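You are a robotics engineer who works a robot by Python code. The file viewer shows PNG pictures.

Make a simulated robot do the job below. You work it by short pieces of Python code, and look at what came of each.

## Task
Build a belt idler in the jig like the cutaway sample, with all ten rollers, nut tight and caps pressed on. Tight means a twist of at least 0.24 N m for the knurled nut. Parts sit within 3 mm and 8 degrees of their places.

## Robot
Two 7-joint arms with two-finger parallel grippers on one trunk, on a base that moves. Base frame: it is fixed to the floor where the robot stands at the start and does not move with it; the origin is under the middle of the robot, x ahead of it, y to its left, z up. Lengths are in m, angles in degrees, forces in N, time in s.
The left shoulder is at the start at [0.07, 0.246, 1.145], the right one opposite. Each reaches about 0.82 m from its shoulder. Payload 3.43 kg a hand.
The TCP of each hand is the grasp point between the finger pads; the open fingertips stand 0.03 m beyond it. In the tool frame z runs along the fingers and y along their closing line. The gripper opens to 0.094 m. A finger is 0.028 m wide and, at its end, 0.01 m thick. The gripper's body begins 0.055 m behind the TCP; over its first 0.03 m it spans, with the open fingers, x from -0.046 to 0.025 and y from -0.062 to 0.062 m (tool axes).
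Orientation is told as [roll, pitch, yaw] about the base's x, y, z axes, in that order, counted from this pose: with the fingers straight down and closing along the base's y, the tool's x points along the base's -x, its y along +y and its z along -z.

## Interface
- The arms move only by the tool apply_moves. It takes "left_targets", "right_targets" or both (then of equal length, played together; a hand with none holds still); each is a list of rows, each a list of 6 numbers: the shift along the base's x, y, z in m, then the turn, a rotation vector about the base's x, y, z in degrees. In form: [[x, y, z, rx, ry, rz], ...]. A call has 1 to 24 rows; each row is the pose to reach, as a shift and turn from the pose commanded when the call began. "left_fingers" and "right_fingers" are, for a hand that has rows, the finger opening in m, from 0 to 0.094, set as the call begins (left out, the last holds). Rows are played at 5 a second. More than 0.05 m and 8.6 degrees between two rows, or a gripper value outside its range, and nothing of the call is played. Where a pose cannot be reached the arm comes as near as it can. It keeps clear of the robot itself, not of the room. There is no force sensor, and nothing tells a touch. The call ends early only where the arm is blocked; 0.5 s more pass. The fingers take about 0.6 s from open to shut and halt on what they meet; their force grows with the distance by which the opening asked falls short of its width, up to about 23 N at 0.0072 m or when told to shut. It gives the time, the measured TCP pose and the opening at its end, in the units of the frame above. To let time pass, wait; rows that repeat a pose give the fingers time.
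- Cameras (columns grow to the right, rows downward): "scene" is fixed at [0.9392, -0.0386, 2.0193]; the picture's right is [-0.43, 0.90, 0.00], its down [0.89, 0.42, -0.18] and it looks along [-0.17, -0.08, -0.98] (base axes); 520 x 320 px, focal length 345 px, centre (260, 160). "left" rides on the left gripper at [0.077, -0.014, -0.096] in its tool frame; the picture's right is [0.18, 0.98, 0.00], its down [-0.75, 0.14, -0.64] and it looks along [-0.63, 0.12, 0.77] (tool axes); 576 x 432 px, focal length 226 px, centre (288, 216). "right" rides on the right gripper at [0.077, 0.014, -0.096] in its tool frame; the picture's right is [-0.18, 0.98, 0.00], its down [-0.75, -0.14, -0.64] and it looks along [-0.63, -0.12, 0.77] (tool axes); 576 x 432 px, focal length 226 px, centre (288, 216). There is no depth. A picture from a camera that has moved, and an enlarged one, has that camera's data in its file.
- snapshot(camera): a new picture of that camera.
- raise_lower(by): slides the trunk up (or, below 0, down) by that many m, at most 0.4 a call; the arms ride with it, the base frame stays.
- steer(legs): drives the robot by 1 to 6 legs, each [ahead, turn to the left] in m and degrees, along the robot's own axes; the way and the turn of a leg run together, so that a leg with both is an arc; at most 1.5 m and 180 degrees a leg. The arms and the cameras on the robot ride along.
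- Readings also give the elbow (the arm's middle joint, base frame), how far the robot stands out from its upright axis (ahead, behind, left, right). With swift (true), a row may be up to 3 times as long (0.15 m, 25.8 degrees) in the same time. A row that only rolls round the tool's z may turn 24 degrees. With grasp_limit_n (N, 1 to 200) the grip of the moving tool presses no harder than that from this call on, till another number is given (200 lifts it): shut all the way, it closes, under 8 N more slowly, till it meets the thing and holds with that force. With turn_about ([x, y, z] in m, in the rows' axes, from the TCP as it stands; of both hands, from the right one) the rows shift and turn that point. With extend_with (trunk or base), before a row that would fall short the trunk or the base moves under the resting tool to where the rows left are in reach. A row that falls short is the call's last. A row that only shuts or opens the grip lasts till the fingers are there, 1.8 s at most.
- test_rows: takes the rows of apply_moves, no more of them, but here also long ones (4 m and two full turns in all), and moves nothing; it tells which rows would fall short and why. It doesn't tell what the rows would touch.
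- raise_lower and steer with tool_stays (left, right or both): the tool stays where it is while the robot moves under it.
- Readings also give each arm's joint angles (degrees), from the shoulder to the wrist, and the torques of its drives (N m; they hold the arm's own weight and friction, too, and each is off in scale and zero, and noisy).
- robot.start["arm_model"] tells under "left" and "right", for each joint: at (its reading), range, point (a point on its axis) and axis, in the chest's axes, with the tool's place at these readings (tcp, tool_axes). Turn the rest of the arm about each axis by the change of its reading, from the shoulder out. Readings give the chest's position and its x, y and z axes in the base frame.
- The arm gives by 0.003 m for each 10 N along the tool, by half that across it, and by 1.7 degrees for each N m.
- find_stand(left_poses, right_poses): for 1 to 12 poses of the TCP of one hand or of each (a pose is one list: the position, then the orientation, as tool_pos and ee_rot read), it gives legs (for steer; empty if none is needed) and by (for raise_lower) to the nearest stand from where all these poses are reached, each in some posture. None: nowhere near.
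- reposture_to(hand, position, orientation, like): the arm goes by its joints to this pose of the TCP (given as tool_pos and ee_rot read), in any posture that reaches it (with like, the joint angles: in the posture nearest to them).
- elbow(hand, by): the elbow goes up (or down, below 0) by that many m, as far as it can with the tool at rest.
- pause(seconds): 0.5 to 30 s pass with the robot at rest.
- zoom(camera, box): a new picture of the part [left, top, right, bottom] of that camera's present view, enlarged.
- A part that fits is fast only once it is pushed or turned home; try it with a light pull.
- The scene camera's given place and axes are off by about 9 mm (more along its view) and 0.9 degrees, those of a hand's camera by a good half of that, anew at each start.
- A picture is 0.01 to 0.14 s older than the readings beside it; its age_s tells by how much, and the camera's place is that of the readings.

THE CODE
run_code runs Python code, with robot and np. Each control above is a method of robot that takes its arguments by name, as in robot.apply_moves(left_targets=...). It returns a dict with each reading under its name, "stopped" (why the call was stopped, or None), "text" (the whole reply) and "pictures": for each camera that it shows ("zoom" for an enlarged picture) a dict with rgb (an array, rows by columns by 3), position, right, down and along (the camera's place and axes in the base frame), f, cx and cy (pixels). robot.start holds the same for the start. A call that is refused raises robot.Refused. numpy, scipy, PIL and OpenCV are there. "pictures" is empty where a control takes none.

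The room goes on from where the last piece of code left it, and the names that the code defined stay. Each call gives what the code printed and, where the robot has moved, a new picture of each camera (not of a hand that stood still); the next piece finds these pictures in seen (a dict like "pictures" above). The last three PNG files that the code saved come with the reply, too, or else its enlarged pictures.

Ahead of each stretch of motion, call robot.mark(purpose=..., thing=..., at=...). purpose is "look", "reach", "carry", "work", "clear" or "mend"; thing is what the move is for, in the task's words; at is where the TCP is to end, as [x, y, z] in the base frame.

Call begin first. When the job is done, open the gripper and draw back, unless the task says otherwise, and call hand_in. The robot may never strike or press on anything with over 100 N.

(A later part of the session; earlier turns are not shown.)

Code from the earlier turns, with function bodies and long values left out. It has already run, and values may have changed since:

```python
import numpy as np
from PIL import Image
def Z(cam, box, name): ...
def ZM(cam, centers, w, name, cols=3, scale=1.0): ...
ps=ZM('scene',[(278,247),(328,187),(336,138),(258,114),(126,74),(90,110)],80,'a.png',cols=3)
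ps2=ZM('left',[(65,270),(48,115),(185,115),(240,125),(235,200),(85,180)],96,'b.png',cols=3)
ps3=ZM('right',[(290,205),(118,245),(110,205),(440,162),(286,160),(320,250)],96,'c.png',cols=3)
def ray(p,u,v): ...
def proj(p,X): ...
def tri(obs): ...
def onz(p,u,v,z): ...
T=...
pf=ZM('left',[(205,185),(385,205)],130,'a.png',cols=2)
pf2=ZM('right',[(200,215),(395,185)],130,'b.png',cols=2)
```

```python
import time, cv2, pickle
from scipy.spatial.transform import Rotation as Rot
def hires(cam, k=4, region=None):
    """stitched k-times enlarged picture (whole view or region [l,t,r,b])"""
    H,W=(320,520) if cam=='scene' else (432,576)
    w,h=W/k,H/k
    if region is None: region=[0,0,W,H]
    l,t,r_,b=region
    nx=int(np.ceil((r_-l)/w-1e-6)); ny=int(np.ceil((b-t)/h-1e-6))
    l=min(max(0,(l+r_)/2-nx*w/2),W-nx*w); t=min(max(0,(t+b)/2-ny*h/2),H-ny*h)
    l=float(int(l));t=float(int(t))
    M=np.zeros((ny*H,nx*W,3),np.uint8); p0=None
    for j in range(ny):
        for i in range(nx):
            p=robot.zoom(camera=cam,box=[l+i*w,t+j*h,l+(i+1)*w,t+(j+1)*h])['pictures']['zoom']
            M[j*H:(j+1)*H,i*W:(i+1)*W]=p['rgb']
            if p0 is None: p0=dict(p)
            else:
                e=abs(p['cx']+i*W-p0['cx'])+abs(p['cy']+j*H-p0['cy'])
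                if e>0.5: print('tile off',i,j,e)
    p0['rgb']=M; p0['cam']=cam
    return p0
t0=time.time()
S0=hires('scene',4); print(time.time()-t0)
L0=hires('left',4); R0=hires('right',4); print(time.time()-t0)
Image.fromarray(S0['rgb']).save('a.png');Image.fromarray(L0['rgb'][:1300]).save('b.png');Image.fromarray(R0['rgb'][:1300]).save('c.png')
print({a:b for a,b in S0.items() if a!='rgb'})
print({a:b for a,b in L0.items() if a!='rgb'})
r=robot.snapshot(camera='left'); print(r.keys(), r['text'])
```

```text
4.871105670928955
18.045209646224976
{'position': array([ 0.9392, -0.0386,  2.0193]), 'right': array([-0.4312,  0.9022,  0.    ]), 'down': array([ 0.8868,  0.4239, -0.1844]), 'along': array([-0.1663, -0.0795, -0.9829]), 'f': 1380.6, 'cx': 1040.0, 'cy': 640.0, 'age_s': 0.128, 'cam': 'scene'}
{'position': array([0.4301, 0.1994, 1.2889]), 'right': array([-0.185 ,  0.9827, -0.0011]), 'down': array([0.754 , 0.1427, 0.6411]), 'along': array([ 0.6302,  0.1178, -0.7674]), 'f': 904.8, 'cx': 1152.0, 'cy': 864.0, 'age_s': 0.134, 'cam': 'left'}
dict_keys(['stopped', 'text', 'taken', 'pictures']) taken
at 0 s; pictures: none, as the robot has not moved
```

View /workdir/runs/start0/a.png

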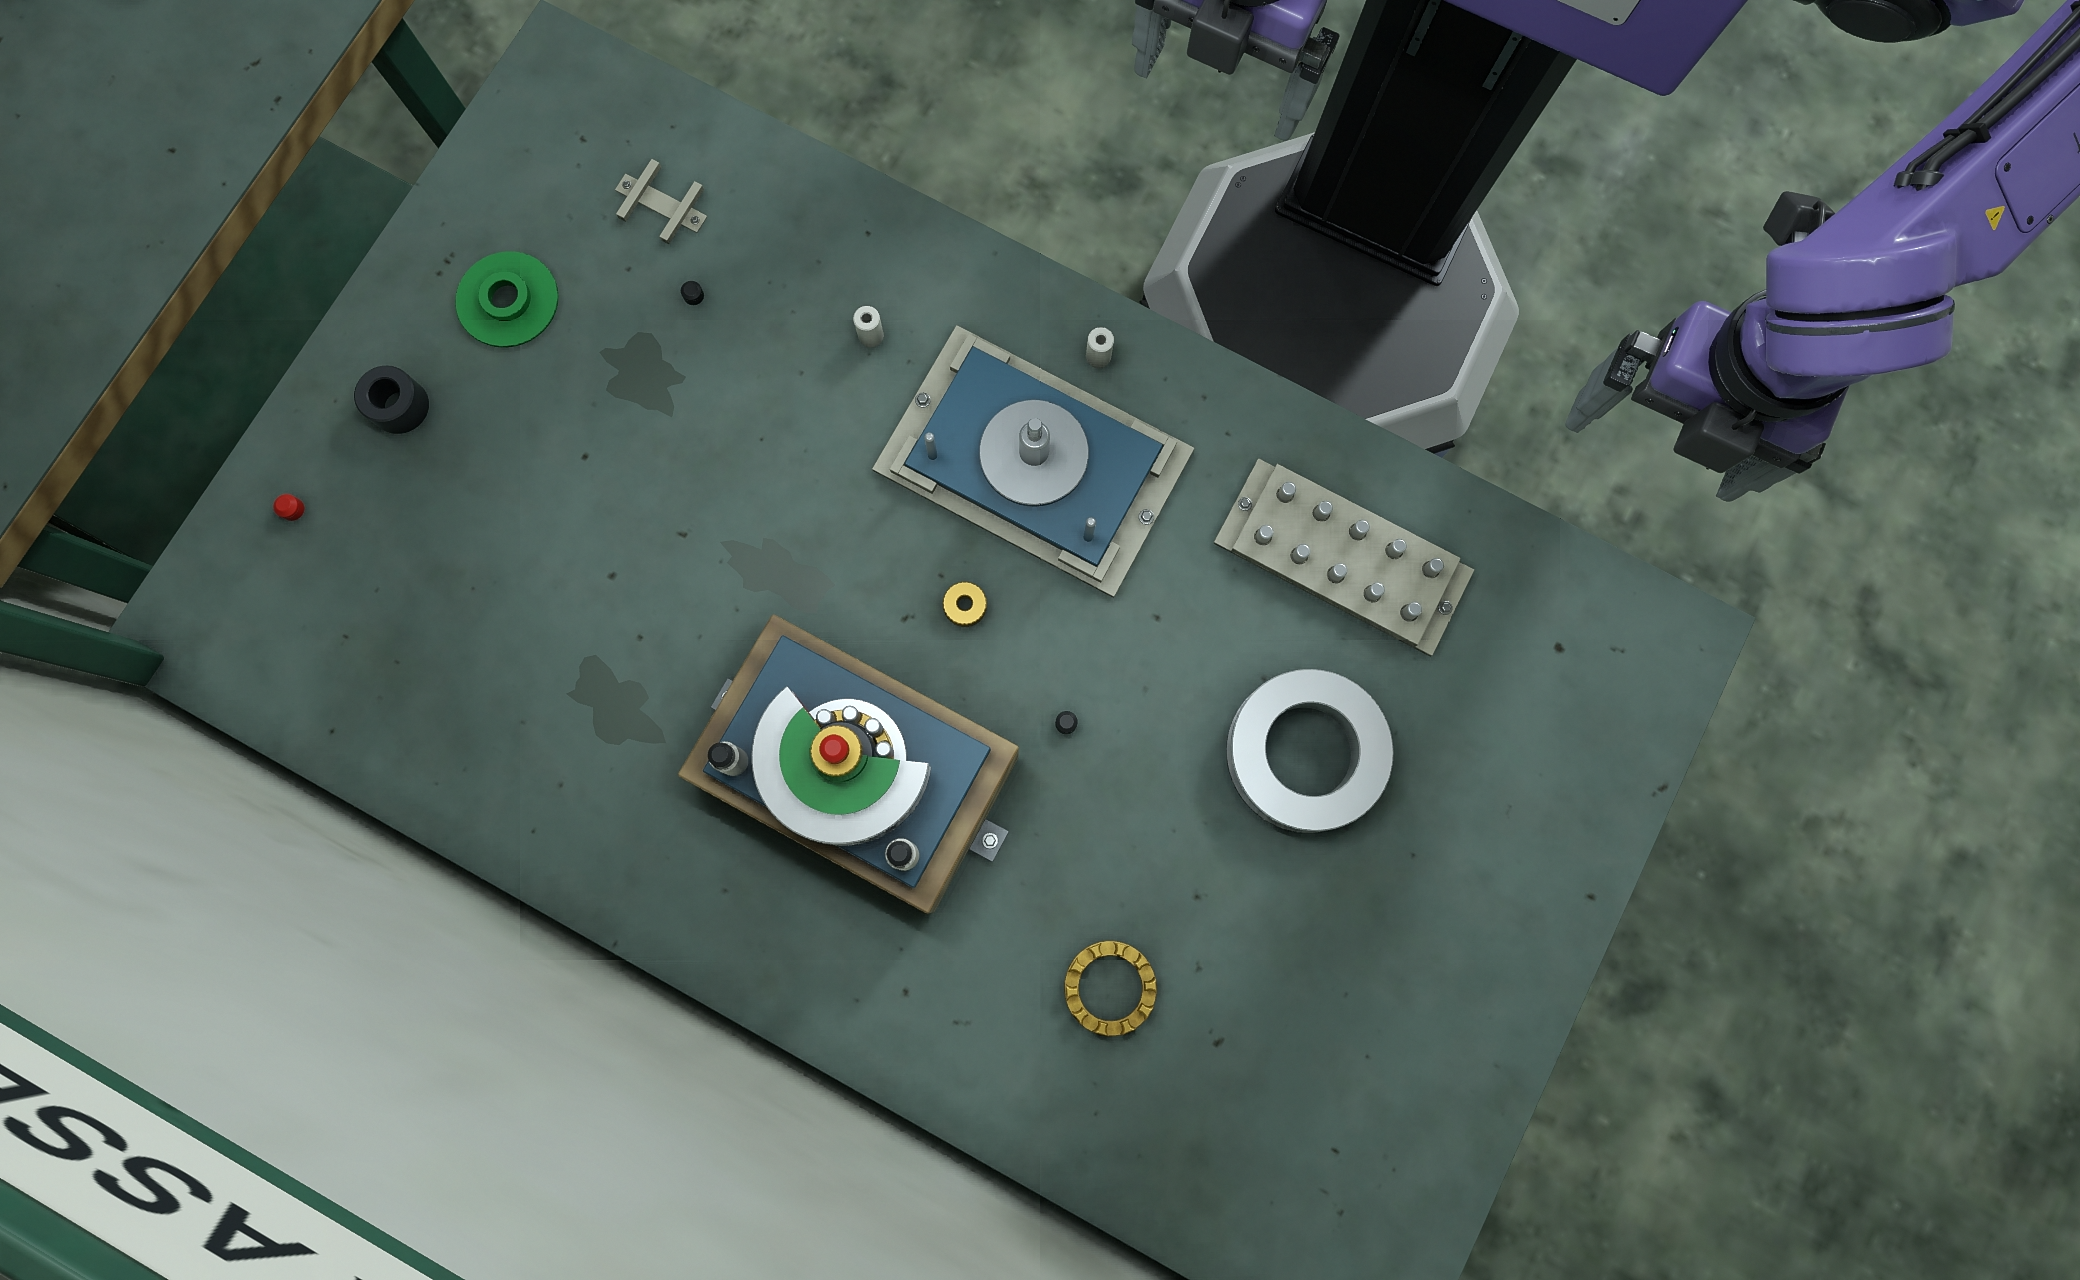

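View /workdir/runs/start0/b.png

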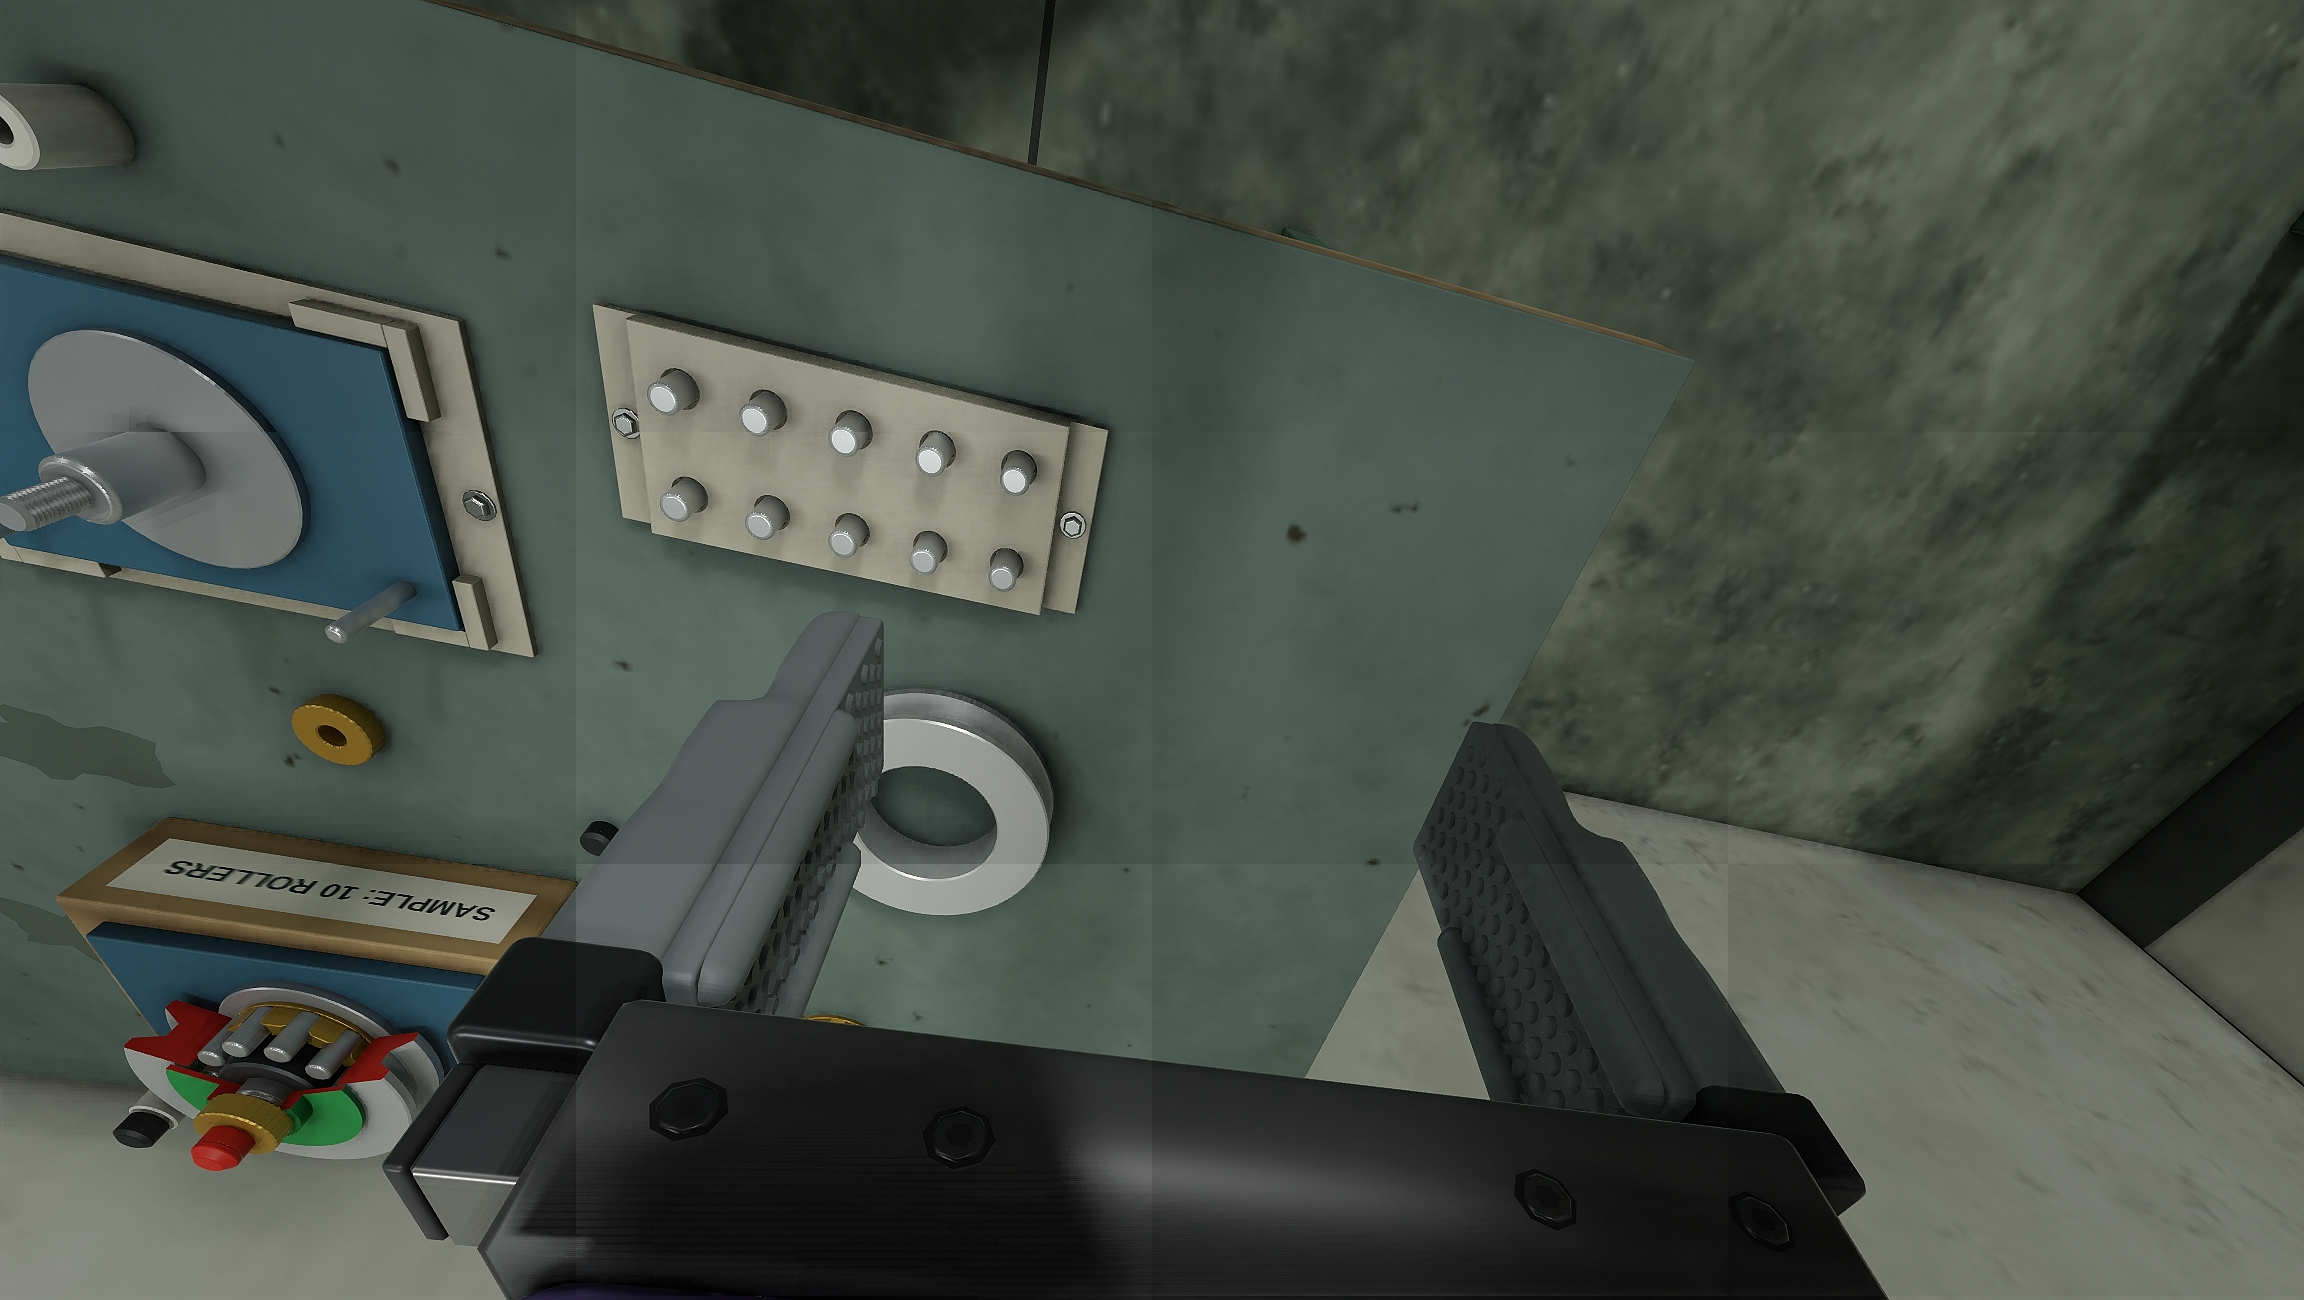

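View /workdir/runs/start0/c.png

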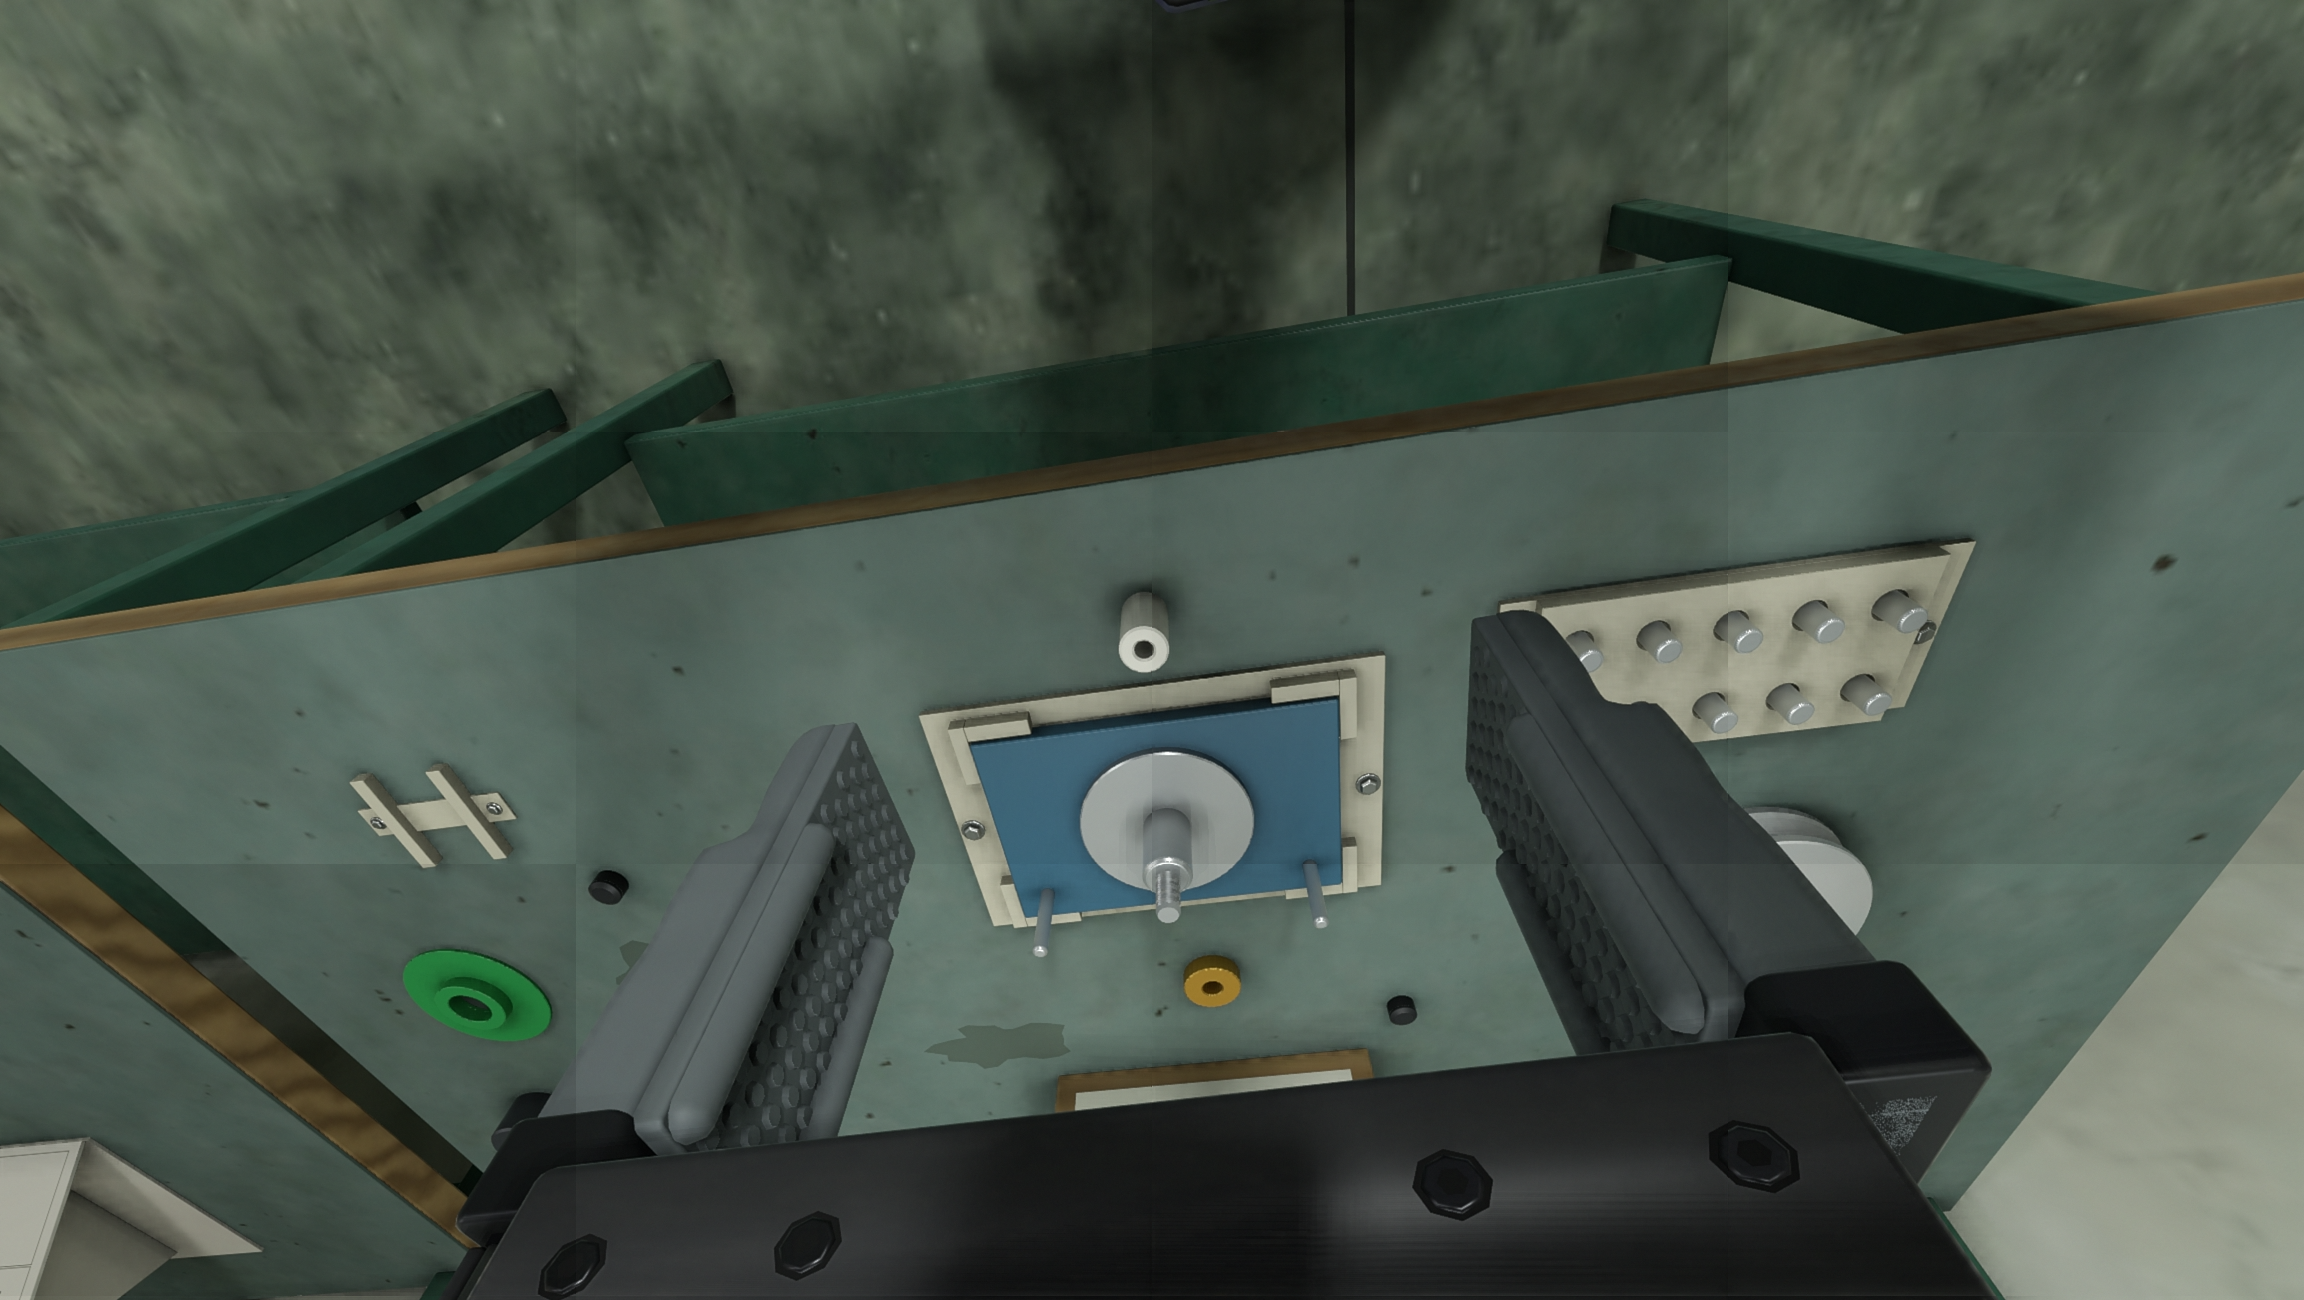

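```python
from scipy.optimize import least_squares
from scipy import ndimage as ndi
def blob(p,u,v,r=14):
    g=p['rgb'][int(v)-r:int(v)+r+1,int(u)-r:int(u)+r+1].astype(float).mean(2)
    g=ndi.gaussian_filter(g,1)
    bg=np.median(np.r_[g[0],g[-1],g[:,0],g[:,-1]])
    d=bg-g; d=np.clip(d-0.35*d.max(),0,None)
    yy,xx=np.mgrid[:2*r+1,:2*r+1]
    return (int(u)-r+(d*xx).sum()/d.sum()+0.5, int(v)-r+(d*yy).sum()/d.sum()+0.5)
P={'S':S0,'L':L0,'R':R0}
specks={'a':dict(S=(1559,647),L=(1296,534),R=(2163,564)),'b':dict(S=(1157,617),L=(622,665),R=(1448,869)),
'c':dict(S=(909,617),L=(290,760),R=(1159,1012)),'d':dict(S=(1204,397),L=(502,253),R=(1426,593)),
'f':dict(S=(1591,896),L=(1372,861),R=(2198,837)),'g':dict(S=(1197,896),L=(882,962)),'h':dict(S=(867,233),R=(678,669)),
'i':dict(S=(682,534),R=(885,1063)),'j':dict(S=(611,575),R=(871,1115)),'k':dict(S=(628,275),R=(521,899)),'l':dict(S=(583,139),R=(262,804))}
for k in specks:
    for c in specks[k]: specks[k][c]=blob(P[c],*specks[k][c])
specks['corner']=dict(S=(1754,620),L=(1693,360))
pts={'j1':dict(S=(1194,448),L=(461,321),R=(1384,657)),'j2':dict(S=(1113,596),L=(534,656),R=(1380,885)),'j3':dict(S=(956,326),R=(920,715)),'j4':dict(S=(873,468),R=(993,925)),
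'k1':dict(S=(1258,459),L=(594,305)),'k2':dict(S=(1474,569),L=(1108,430),R=(1975,542)),'k3':dict(S=(1431,654),L=(1074,612),R=(1902,707)),'k4':dict(S=(1215,543),L=(623,518)),
'sleeve1':dict(S=(1100,339),R=(1144,649)),'sample_c1':dict(S=(774,616),L=(170,819)),'redsample':dict(S=(833,748),L=(213,1158))}
def conv(p,u,v,q): return ((u-p['cx'])/p['f']*q['f']+q['cx'],(v-p['cy'])/p['f']*q['f']+q['cy'])
for k,o in T.items():
    pts[k]={}
    for (p,u,v) in o:
        c='S' if p['position'][2]>2 else ('L' if p['position'][1]>0 else 'R')
        pts[k][c]=conv(p,u,v,P[c])
def pert(p,d):
    q=dict(p); R=Rot.from_rotvec(d[3:]).as_matrix()
    M=np.stack([p['right'],p['down'],p['along']],1); U,_,Vt=np.linalg.svd(M); M=R@U@Vt
    q['position']=p['position']+d[:3]; q['right'],q['down'],q['along']=M.T
    return q
# finger tip corners
fing={'L':[conv(pf[0],358,83,L0),conv(pf[1],790-576,107,L0),conv(pf[1],723-576,247,L0),conv(pf[0],358,250,L0)],
      'R':[conv(pf2[0],349,64,R0),conv(pf2[1],744-576,83,R0),conv(pf2[1],738-576,253,R0),conv(pf2[0],415,207,R0)]}
tcp={'L':np.array(robot.start['left_tool_pos']),'R':np.array(robot.start['right_tool_pos'])}
ks=list(specks);kp=list(pts)
x0=np.r_[np.zeros(18),0.877,0.014,0.03,np.concatenate([tri([(P[c],*uv) for c,uv in specks[k].items()])[0][:2] for k in ks]),np.concatenate([tri([(P[c],*uv) for c,uv in pts[k].items()])[0] for k in kp])]
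def res(x,usef=True):
    C={c:pert(P[c],x[6*i:6*i+6]) for i,c in enumerate('SLR')}
    r=[x[0:3]/0.009,x[3:6]/np.radians(.6),x[6:9]/.003,x[9:12]/np.radians(.35),x[12:15]/.003,x[15:18]/np.radians(.35),[(x[19]-.014)/.0007,(x[20]-.03)/.001]]
    o=21
    for k in ks:
        X=np.r_[x[o:o+2],x[18]];o+=2
        for c,uv in specks[k].items(): r.append((proj(C[c],X)-uv)/1.0)
    for k in kp:
        X=x[o:o+3];o+=3
        for c,uv in pts[k].items(): r.append((proj(C[c],X)-uv)/1.0)
    if usef:
      for c in 'LR':
        a=x[19];h=x[20]
        for X,uv in zip([(-a,-.047,-h),(-a,.047,-h),(a,.047,-h),(a,-.047,-h)],fing[c]):
            r.append((proj(C[c],tcp[c]+X)-uv)/4.0)
    return np.concatenate(r)
for usef in (False,True):
    s=least_squares(res,x0,loss='soft_l1',x_scale=0.001,args=(usef,))
    x=s.x
    print('cams',x[:18].reshape(3,6)*[1000,1000,1000,57.3,57.3,57.3],'zt,a,h',x[18:21], 'rms',np.sqrt(np.mean(s.fun[20:]**2)))
print(np.round(s.fun[20:],1))
C0={c:pert(P[c],x[6*i:6*i+6]) for i,c in enumerate('SLR')}
o=21+2*len(ks)
for i,k in enumerate(kp): print(k,x[o+3*i:o+3*i+3])
print('corner',x[o-2:o])
```

```text
cams [[ 8.1187 10.8571 -5.53    0.8556  0.2564  0.3941]
 [-0.1132 -0.3951  3.5489  0.0483  0.2046 -0.1619]
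 [-0.5665 -0.3812 -2.1876 -0.1314  0.0606 -0.0631]] zt,a,h [0.876 0.014 0.03 ] rms 3.9552100972001365
cams [[ 2.9761 10.4124 -9.6609  0.7663  0.2456  0.5767]
 [-3.3608 -4.6824  2.0664 -0.022   0.1625 -0.015 ]
 [-1.8568 -3.5214 -2.4357 -0.1719  0.1317  0.0747]] zt,a,h [0.8771 0.0135 0.0299] rms 3.7687954054201316
[-0.2 -0.2  0.3 -0.2 -0.   0.3 -0.3 -0.1  0.3 -0.2 -0.1  0.1 -0.8 -0.2  0.6 -0.4 -0.1  0.1 22.7 36.1 -0.2 -0.2 -0.4  0.1 -0.5 -0.3  0.5  0.1  0.
  0.2 -0.5 -0.3  0.5  0.  -0.3 -0.3  0.2 -0.   0.2 -0.1 -0.1  0.3  0.2 -0.1 -0.1  0.4 -0.  -0.1  0.   0.  -0.1 -0.   0.  -0.1  0.1 -2.9  0.1  0.5
 -0.3  0.6 -0.6  0.6  0.4 -2.7  0.2  0.1 -0.2  0.5 -0.  -0.6  0.2  0.2 -0.1  0.  -0.5 -0.3  0.4 -0.1 -0.  -0.   0.   0.  -0.2  0.5 -0.4  0.2  0.2
 -0.4  0.   0.7 -0.9  0.4  0.3 -1.  -0.5 -1.2  0.3  0.2  0.5  0.2 -0.3  0.1  0.4 21.1 -0.5 -0.3 -0.  -0.1  0.   0.  -0.2  0.6 -0.2  0.   0.3 -0.4
 -0.  -0.6  0.2  0.3 -0.1 -0.1 -0.  -0.   0.  -0.   0.1 -0.3 -0.   0.4  1.3  0.2  0.  -0.5 -0.3  0.6  0.9 -0.1  0.2 -0.4 -0.4  0.6 -0.  -0.1  0.
 -0.   0.  -0.  -0.1 -0.2 -0.2  0.1  0.1 -0.7 -0.2  0.   0.1 -0.2 -0.1  0.   0.   0.8]
j1 [ 0.5395 -0.0618  0.8804]
j2 [ 0.6867 -0.0678  0.8815]
j3 [ 0.5306 -0.2936  0.8803]
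j4 [ 0.6768 -0.2993  0.882 ]
k1 [ 0.5236 -0.0086  0.8811]
k2 [0.5313 0.195  0.8817]
k3 [0.6143 0.1912 0.8816]
k4 [ 0.6069 -0.0113  0.8829]
sleeve1 [ 0.4992 -0.1717  0.9141]
sample_c1 [ 0.8417 -0.3074  0.8711]
redsample [ 0.9083 -0.1922  1.0376]
axtip [ 0.6089 -0.1806  0.9669]
postP [ 0.6532 -0.1083  0.9404]
postM [ 0.6472 -0.2561  0.9405]
nut [ 0.7469 -0.1759  0.8905]
r_near_last [0.5507 0.1609 0.9066]
r_far_last [0.5929 0.1589 0.9063]
green [ 0.6811 -0.6547  0.8877]
corner [0.4624 0.4248]
at 0 s; pictures: none, as the robot has not moved
```

```python
src=r'''
import numpy as np, cv2
from scipy import ndimage as ndi
from scipy.optimize import least_squares
from PIL import Image
def smooth(p):
    if '_sm' not in p or p['_sm'][0] is not p['rgb']:
        p['_sm']=(p['rgb'],cv2.GaussianBlur(np.sqrt(p['rgb'].astype(np.float32)+4)*16,(0,0),0.9))
    return p['_sm'][1]
def circ(c,r,a0=0,a1=360,n=60,R=None):
    a=np.radians(np.linspace(a0,a1,n,endpoint=(a1-a0<359)))
    Q=np.stack([np.cos(a),np.sin(a),0*a],1); Tn=np.stack([-np.sin(a),np.cos(a),0*a],1)
    if R is not None: Q=Q@R.T; Tn=Tn@R.T
    return np.asarray(c)+r*Q, Tn
def seg(A,B,n=20,t0=0.05,t1=0.95):
    A=np.asarray(A,float);B=np.asarray(B,float);t=np.linspace(t0,t1,n)[:,None]
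    return A+(B-A)*t, np.tile((B-A)/np.linalg.norm(B-A),(n,1))
def sil(p,A,B,r,side,n=12):
    A=np.asarray(A,float);B=np.asarray(B,float);ax=(B-A)/np.linalg.norm(B-A)
    w=p['position']-A; w=w-ax*(w@ax); D=np.linalg.norm(w); w/=D; s=np.cross(ax,w)
    o=r*(w*r/D+side*s*np.sqrt(1-(r/D)**2))
    return seg(A+o,B+o,n,0,1)
def _proj(p,X):
    X=np.asarray(X,float)-p['position']; z=X@p['along']
    return np.stack([p['cx']+p['f']*(X@p['right'])/z, p['cy']+p['f']*(X@p['down'])/z],-1)
def find_edges(p,X,Tn,W,pol=0,thr=1.0):
    im=smooth(p); uv=_proj(p,X); t=_proj(p,X+1e-4*Tn)-uv; t/=np.linalg.norm(t,axis=1)[:,None]+1e-12
    n=np.stack([t[:,1],-t[:,0]],1); s=np.arange(-W-1,W+1.01,0.25)
    prof=0
    for k in (-1.5,0,1.5):
        q=uv[:,None]+n[:,None]*s[None,:,None]+k*t[:,None]-0.5
        prof=prof+cv2.remap(im,q[...,0].astype(np.float32),q[...,1].astype(np.float32),cv2.INTER_CUBIC,borderMode=cv2.BORDER_REPLICATE)/3
    d=(prof[:,4:]-prof[:,:-4]); s2=s[2:-2]
    g=np.linalg.norm(d,axis=2)/1.732
    if pol: g=g*((d.sum(2)*pol)>0)
    gw=g*np.exp(-0.5*(s2/(1.2*W))**2)
    gw[:,1:-1]*=((g[:,1:-1]>=g[:,:-2])&(g[:,1:-1]>=g[:,2:])); gw[:,0]=0; gw[:,-1]=0
    i=np.clip(gw.argmax(1),1,len(s2)-2); j=np.arange(len(i))
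    a,b,c=g[j,i-1],g[j,i],g[j,i+1]; off=np.clip(0.5*(a-c)/(a-2*b+c-1e-9),-1,1)*0.25
    H,Wd=im.shape[:2]
    ok=(gw.max(1)>0)&(b>thr)&(uv[:,0]>W+2)&(uv[:,0]<Wd-W-2)&(uv[:,1]>W+2)&(uv[:,1]<H-W-2)
    if 'mask' in p:
        ii=np.clip(uv.astype(int),0,[Wd-1,H-1]); ok&=p['mask'][ii[:,1],ii[:,0]]
    return uv+n*(s2[i]+off)[:,None], n, ok
def efit(model,x0,Ws=(8,4,2,2),prior=None,scale=1e-3,thr=1.0,fs=0.5,verbose=True):
    x=np.array(x0,float)
    for W in Ws:
        E=[find_edges(m[0],m[1][0],m[1][1],W,m[2] if len(m)>2 else 0,thr) for m in model(x)]
        def rs(x):
            return [(((_proj(m[0],m[1][0])-e)*n).sum(1))[ok] for m,(e,n,ok) in zip(model(x),E)]
        def r(x):
            o=np.concatenate(rs(x)); f=fs*max(1,W/2)
            o=np.sign(o)*f*np.sqrt(np.log1p((o/f)**2))
            return o if prior is None else np.r_[o,prior(x)]
        s=least_squares(r,x,x_scale=scale,max_nfev=30); x=s.x
    rr=rs(x)
    if verbose: print('  fit n/inl/med:',' '.join('%d/%d/%.1f'%(len(a),(abs(a)<1).sum(),np.median(a) if len(a) else 0) for a in rr))
    efit.last=(s,rr,E)
    return x
def overlay(ms,name=None,margin=30,size=700,pics=None):
    groups={}
    for m in ms: groups.setdefault(id(m[0]['rgb']),[]).append(m)
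    outs=[]
    for g in groups.values():
        p=g[0][0]; uv=np.concatenate([_proj(m[0],m[1][0]) for m in g]); H,W=p['rgb'].shape[:2]
        l,t=np.clip(uv.min(0)-margin,0,[W-2,H-2]).astype(int); r,b=np.clip(uv.max(0)+margin,[l+2,t+2],[W,H]).astype(int)
        k=size/max(r-l,b-t); im=cv2.resize(p['rgb'][t:b,l:r],None,fx=k,fy=k,interpolation=cv2.INTER_CUBIC)
        im=(255*(im/255.)**0.75).astype(np.uint8)
        for q in (uv-[l,t])*k-0.5:
            if abs(q).max()<5000: cv2.circle(im,(int(q[0]*16),int(q[1]*16)),18,(255,0,255),-1,cv2.LINE_AA,4)
        outs.append(im)
    return tile(outs,name)
def tile(outs,name=None):
    M=np.zeros((max(o.shape[0] for o in outs),sum(o.shape[1] for o in outs),3),np.uint8);x=0
    for o in outs: M[:o.shape[0],x:x+o.shape[1]]=o;x+=o.shape[1]
    if name: Image.fromarray(M).save(name)
    return M
def vtile(outs,name=None):
    M=np.zeros((sum(o.shape[0] for o in outs),max(o.shape[1] for o in outs),3),np.uint8);y=0
    for o in outs: M[y:y+o.shape[0],:o.shape[1]]=o;y+=o.shape[0]
    if name: Image.fromarray(M).save(name)
    return M
'''
open('lib1.py','w').write(src); exec(src)
S,L,R_=C0['S'],C0['L'],C0['R']; ZT=0.8771
for k,(u,v,z) in dict(cage=(1110,988,.885),pulley=(1313,750,.907),bush=(384,393,.917),red=(286,505,.895),capR=(691,290,.89),capL=(1066,722,.89),sl2=(866,318,.914),green=(503,293,.888),sample=(833,748,1.03)).items():
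    print(k,onz(S,u,v,z))
for u,v in [(542,1),(110,635),(1462,1279),(1180,1279),(150,688)]: print('table',onz(S,u,v,ZT))
print('shelf',onz(R_,1730,258,0.2),onz(R_,627,437,0.2),'legs',onz(R_,1612,208,0),onz(R_,720,360,0))
# pulley
def m_pul(x):
    c=x[:3]
    return [(S,circ(c,x[3])),(S,circ(c,x[4])),(L,circ(c,x[3],-20,190)),(L,circ(c,x[4],-40,210))]
xp=efit(m_pul,[*onz(S,1313,750,.907),0.064,0.038],Ws=(12,6,3,2));print('pulley',xp)
overlay(m_pul(xp),'a.png')
def m_ax(x):
    c=x[:2]
    return [(q,circ([*c,x[2]],x[3],*( (0,360) if q is S else (60,300)))) for q in (S,L,R_)]+[(q,circ([*c,x[4]],x[5],*((0,360) if q is S else (-60,60) if q is R_ else (-120,0)),n=24)) for q in (S,L,R_)]
xa=efit(m_ax,[.6089,-.1806,.897,.044,.9669,.005],Ws=(12,6,3,2));print('axle',xa)
overlay(m_ax(xa),'b.png')
```

```text
cage [0.9751 0.0671 0.885 ]
pulley [0.7354 0.1316 0.907 ]
bush [ 0.8071 -0.6817  0.917 ]
red [ 0.9243 -0.7166  0.895 ]
capR [ 0.6064 -0.5108  0.89  ]
capL [ 0.8005 -0.0567  0.89  ]
sl2 [ 0.5702 -0.3569  0.914 ]
green [ 0.6802 -0.6548  0.888 ]
sample [ 0.908  -0.1935  1.03  ]
table [ 0.417  -0.7717  0.8771]
table [ 1.0833 -0.7982  0.8771]
table [1.0526 0.4062 0.8771]
table [1.1479 0.2102 0.8771]
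table [ 1.1063 -0.7447  0.8771]
shelf [0.5373 0.4083 0.2   ] [ 0.4882 -0.7646  0.2   ] legs [0.5019 0.3654 0.    ] [ 0.4577 -0.7164  0.    ]
  fit n/inl/med: 60/51/-0.2 60/60/0.3 60/59/0.1 60/60/-0.1
pulley [0.7351 0.1305 0.9085 0.0648 0.0375]
  fit n/inl/med: 60/59/-0.5 59/57/0.0 60/60/0.1 24/20/-0.3 8/8/0.5 24/24/-0.1
axle [ 0.6083 -0.1805  0.8998  0.046   0.9689  0.0049]
at 0 s; pictures: a.png
```

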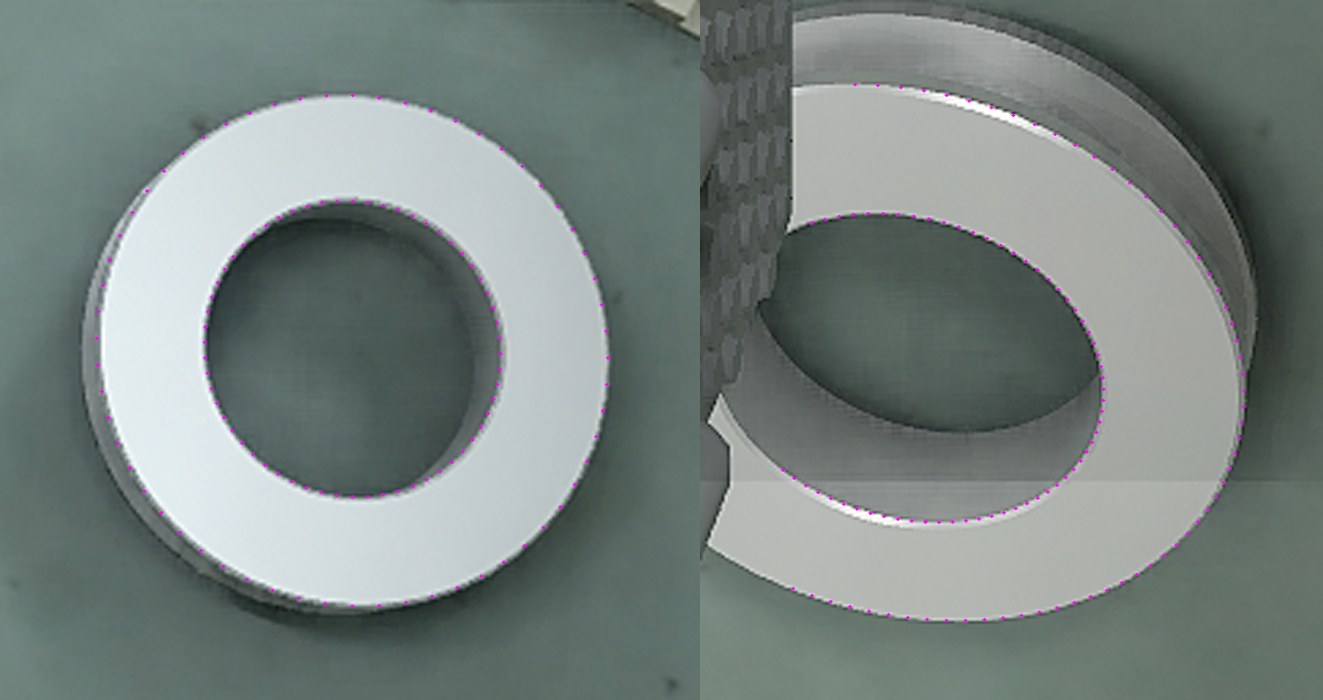

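```python
def cyl(p,c,z0,z1,r,top=True,bot=True,sides=True,n=30,ch=0.0):
    """outline of an upright cylinder seen from above"""
    w=p['position'][:2]-np.asarray(c[:2]); a=np.degrees(np.arctan2(w[1],w[0])); h=np.degrees(np.arccos(min(1,r/np.linalg.norm(w))))
    o=[]
    if top: o.append((p,circ([c[0],c[1],z1],r,a+h,a+360-h,n) if top=='far' else circ([c[0],c[1],z1],r,n=2*n)))
    if bot: o.append((p,circ([c[0],c[1],z0],r,a-h+5,a+h-5,n)))
    if sides:
        for sd in (-1,1): o.append((p,sil(p,[c[0],c[1],z0+.002],[c[0],c[1],z1-.002],r,sd,8)))
    return o
outs=[]
def show(ms,size=330): outs.append(overlay(ms,None,15,size))
m=lambda x: cyl(S,x[:2],ZT,x[2],x[3])+[(S,circ(x[:3],x[4]))]
xb=efit(m,[.8071,-.6817,.915,.024,.012],Ws=(6,3,2));print('bush',xb);show(m(xb))
m=lambda x: [(q,circ([x[0],x[1],z],r)) for q in (S,R_) for z,r in ((x[2],x[3]),(x[4],x[5]),(x[4],x[6]))]
xg=efit(m,[.6802,-.6548,.879,.041,.888,.019,.012],Ws=(6,3,2));print('green',xg);show(m(xg))
m=lambda x: [(S,circ([x[0],x[1],ZT+.004],x[2])),(S,circ([x[0],x[1],ZT+.004],x[3]))]
xc=efit(m,[.9751,.0671,.037,.026],Ws=(6,3,2));print('cage',xc);show(m(xc))
row1=tile(outs);outs=[]
m=lambda x: sum([cyl(q,x[:2],ZT,x[2],x[3],sides=False,bot=(q is not S))+[(q,circ(x[:3],x[4]))] for q in (S,L,R_)],[])
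xn=efit(m,[.7469,-.1759,.8905,.017,.006],Ws=(6,3,2));print('nut',xn);show(m(xn))
m=lambda x: sum([cyl(q,x[:2],ZT,x[2],x[3])+[(q,circ(x[:3],x[4]))] for q in (S,R_)],[])
xs1=efit(m,[.4992,-.1717,.9141,.01,.004],Ws=(6,3,2));print('sleeve',xs1);show(m(xs1))
row2=tile(outs);outs=[]
m=lambda x: sum([cyl(q,x[:2],ZT,x[2],x[3],top='far',sides=False) for q in (S,R_)],[])
xk1=efit(m,[.6064,-.5108,.888,.009],Ws=(6,3,2));print('capR',xk1);show(m(xk1))
xk2=efit(m,[.8005,-.0567,.888,.009],Ws=(6,3,2));print('capL',xk2);show(m(xk2))
m=lambda x: cyl(S,x[:2],ZT,x[2],x[3],top='far',sides=False)
xr=efit(m,[.9243,-.7166,.892,.0105],Ws=(6,3,2));print('red',xr);show(m(xr))
vtile([row1,row2,tile(outs)],'a.png');outs=[]
q=robot.zoom(camera='left',box=[25,240,121,312])['pictures']['zoom']
im=cv2.resize(q['rgb'],None,fx=3,fy=3,interpolation=cv2.INTER_CUBIC)[::-1,::-1]
Image.fromarray((255*(im/255.)**0.7).astype(np.uint8)).save('b.png')
```

```text
fit n/inl/med: 60/52/0.0 30/30/-0.0 8/2/1.5 8/8/-0.3 60/60/-0.0
bush [ 0.8062 -0.6874  0.907   0.0247  0.013 ]
  fit n/inl/med: 60/60/-0.1 60/60/-0.1 60/60/0.2 60/60/0.1 59/59/0.3 60/60/-0.2
green [ 0.6813 -0.654   0.8796  0.0438  0.8886  0.0208  0.0126]
  fit n/inl/med: 60/58/0.0 60/57/-0.0
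cage [0.975  0.0678 0.0365 0.0255]
  fit n/inl/med: 60/60/-0.4 60/59/0.3 60/59/0.3 30/11/-1.2 60/60/-0.1 60/52/0.0 30/30/-0.6 60/54/-0.2
nut [ 0.7484 -0.1757  0.8897  0.0178  0.0064]
  fit n/inl/med: 60/60/0.0 29/21/-0.3 8/8/0.4 8/8/0.5 60/60/-0.0 60/60/0.2 29/21/-0.7 7/7/0.3 8/8/0.0 60/60/0.0
sleeve [ 0.4995 -0.1716  0.9141  0.011   0.0042]
  fit n/inl/med: 30/30/0.0 30/30/0.1 30/30/0.0 30/30/-0.3
capR [ 0.6062 -0.5117  0.8881  0.0086]
  fit n/inl/med: 30/30/0.4 30/30/0.0 30/30/-0.0 30/30/-0.2
capL [ 0.8001 -0.0565  0.8876  0.0088]
  fit n/inl/med: 30/30/0.0 30/30/-0.0
red [ 0.9249 -0.7209  0.8883  0.0098]
at 0 s; pictures: a.png, b.png
```

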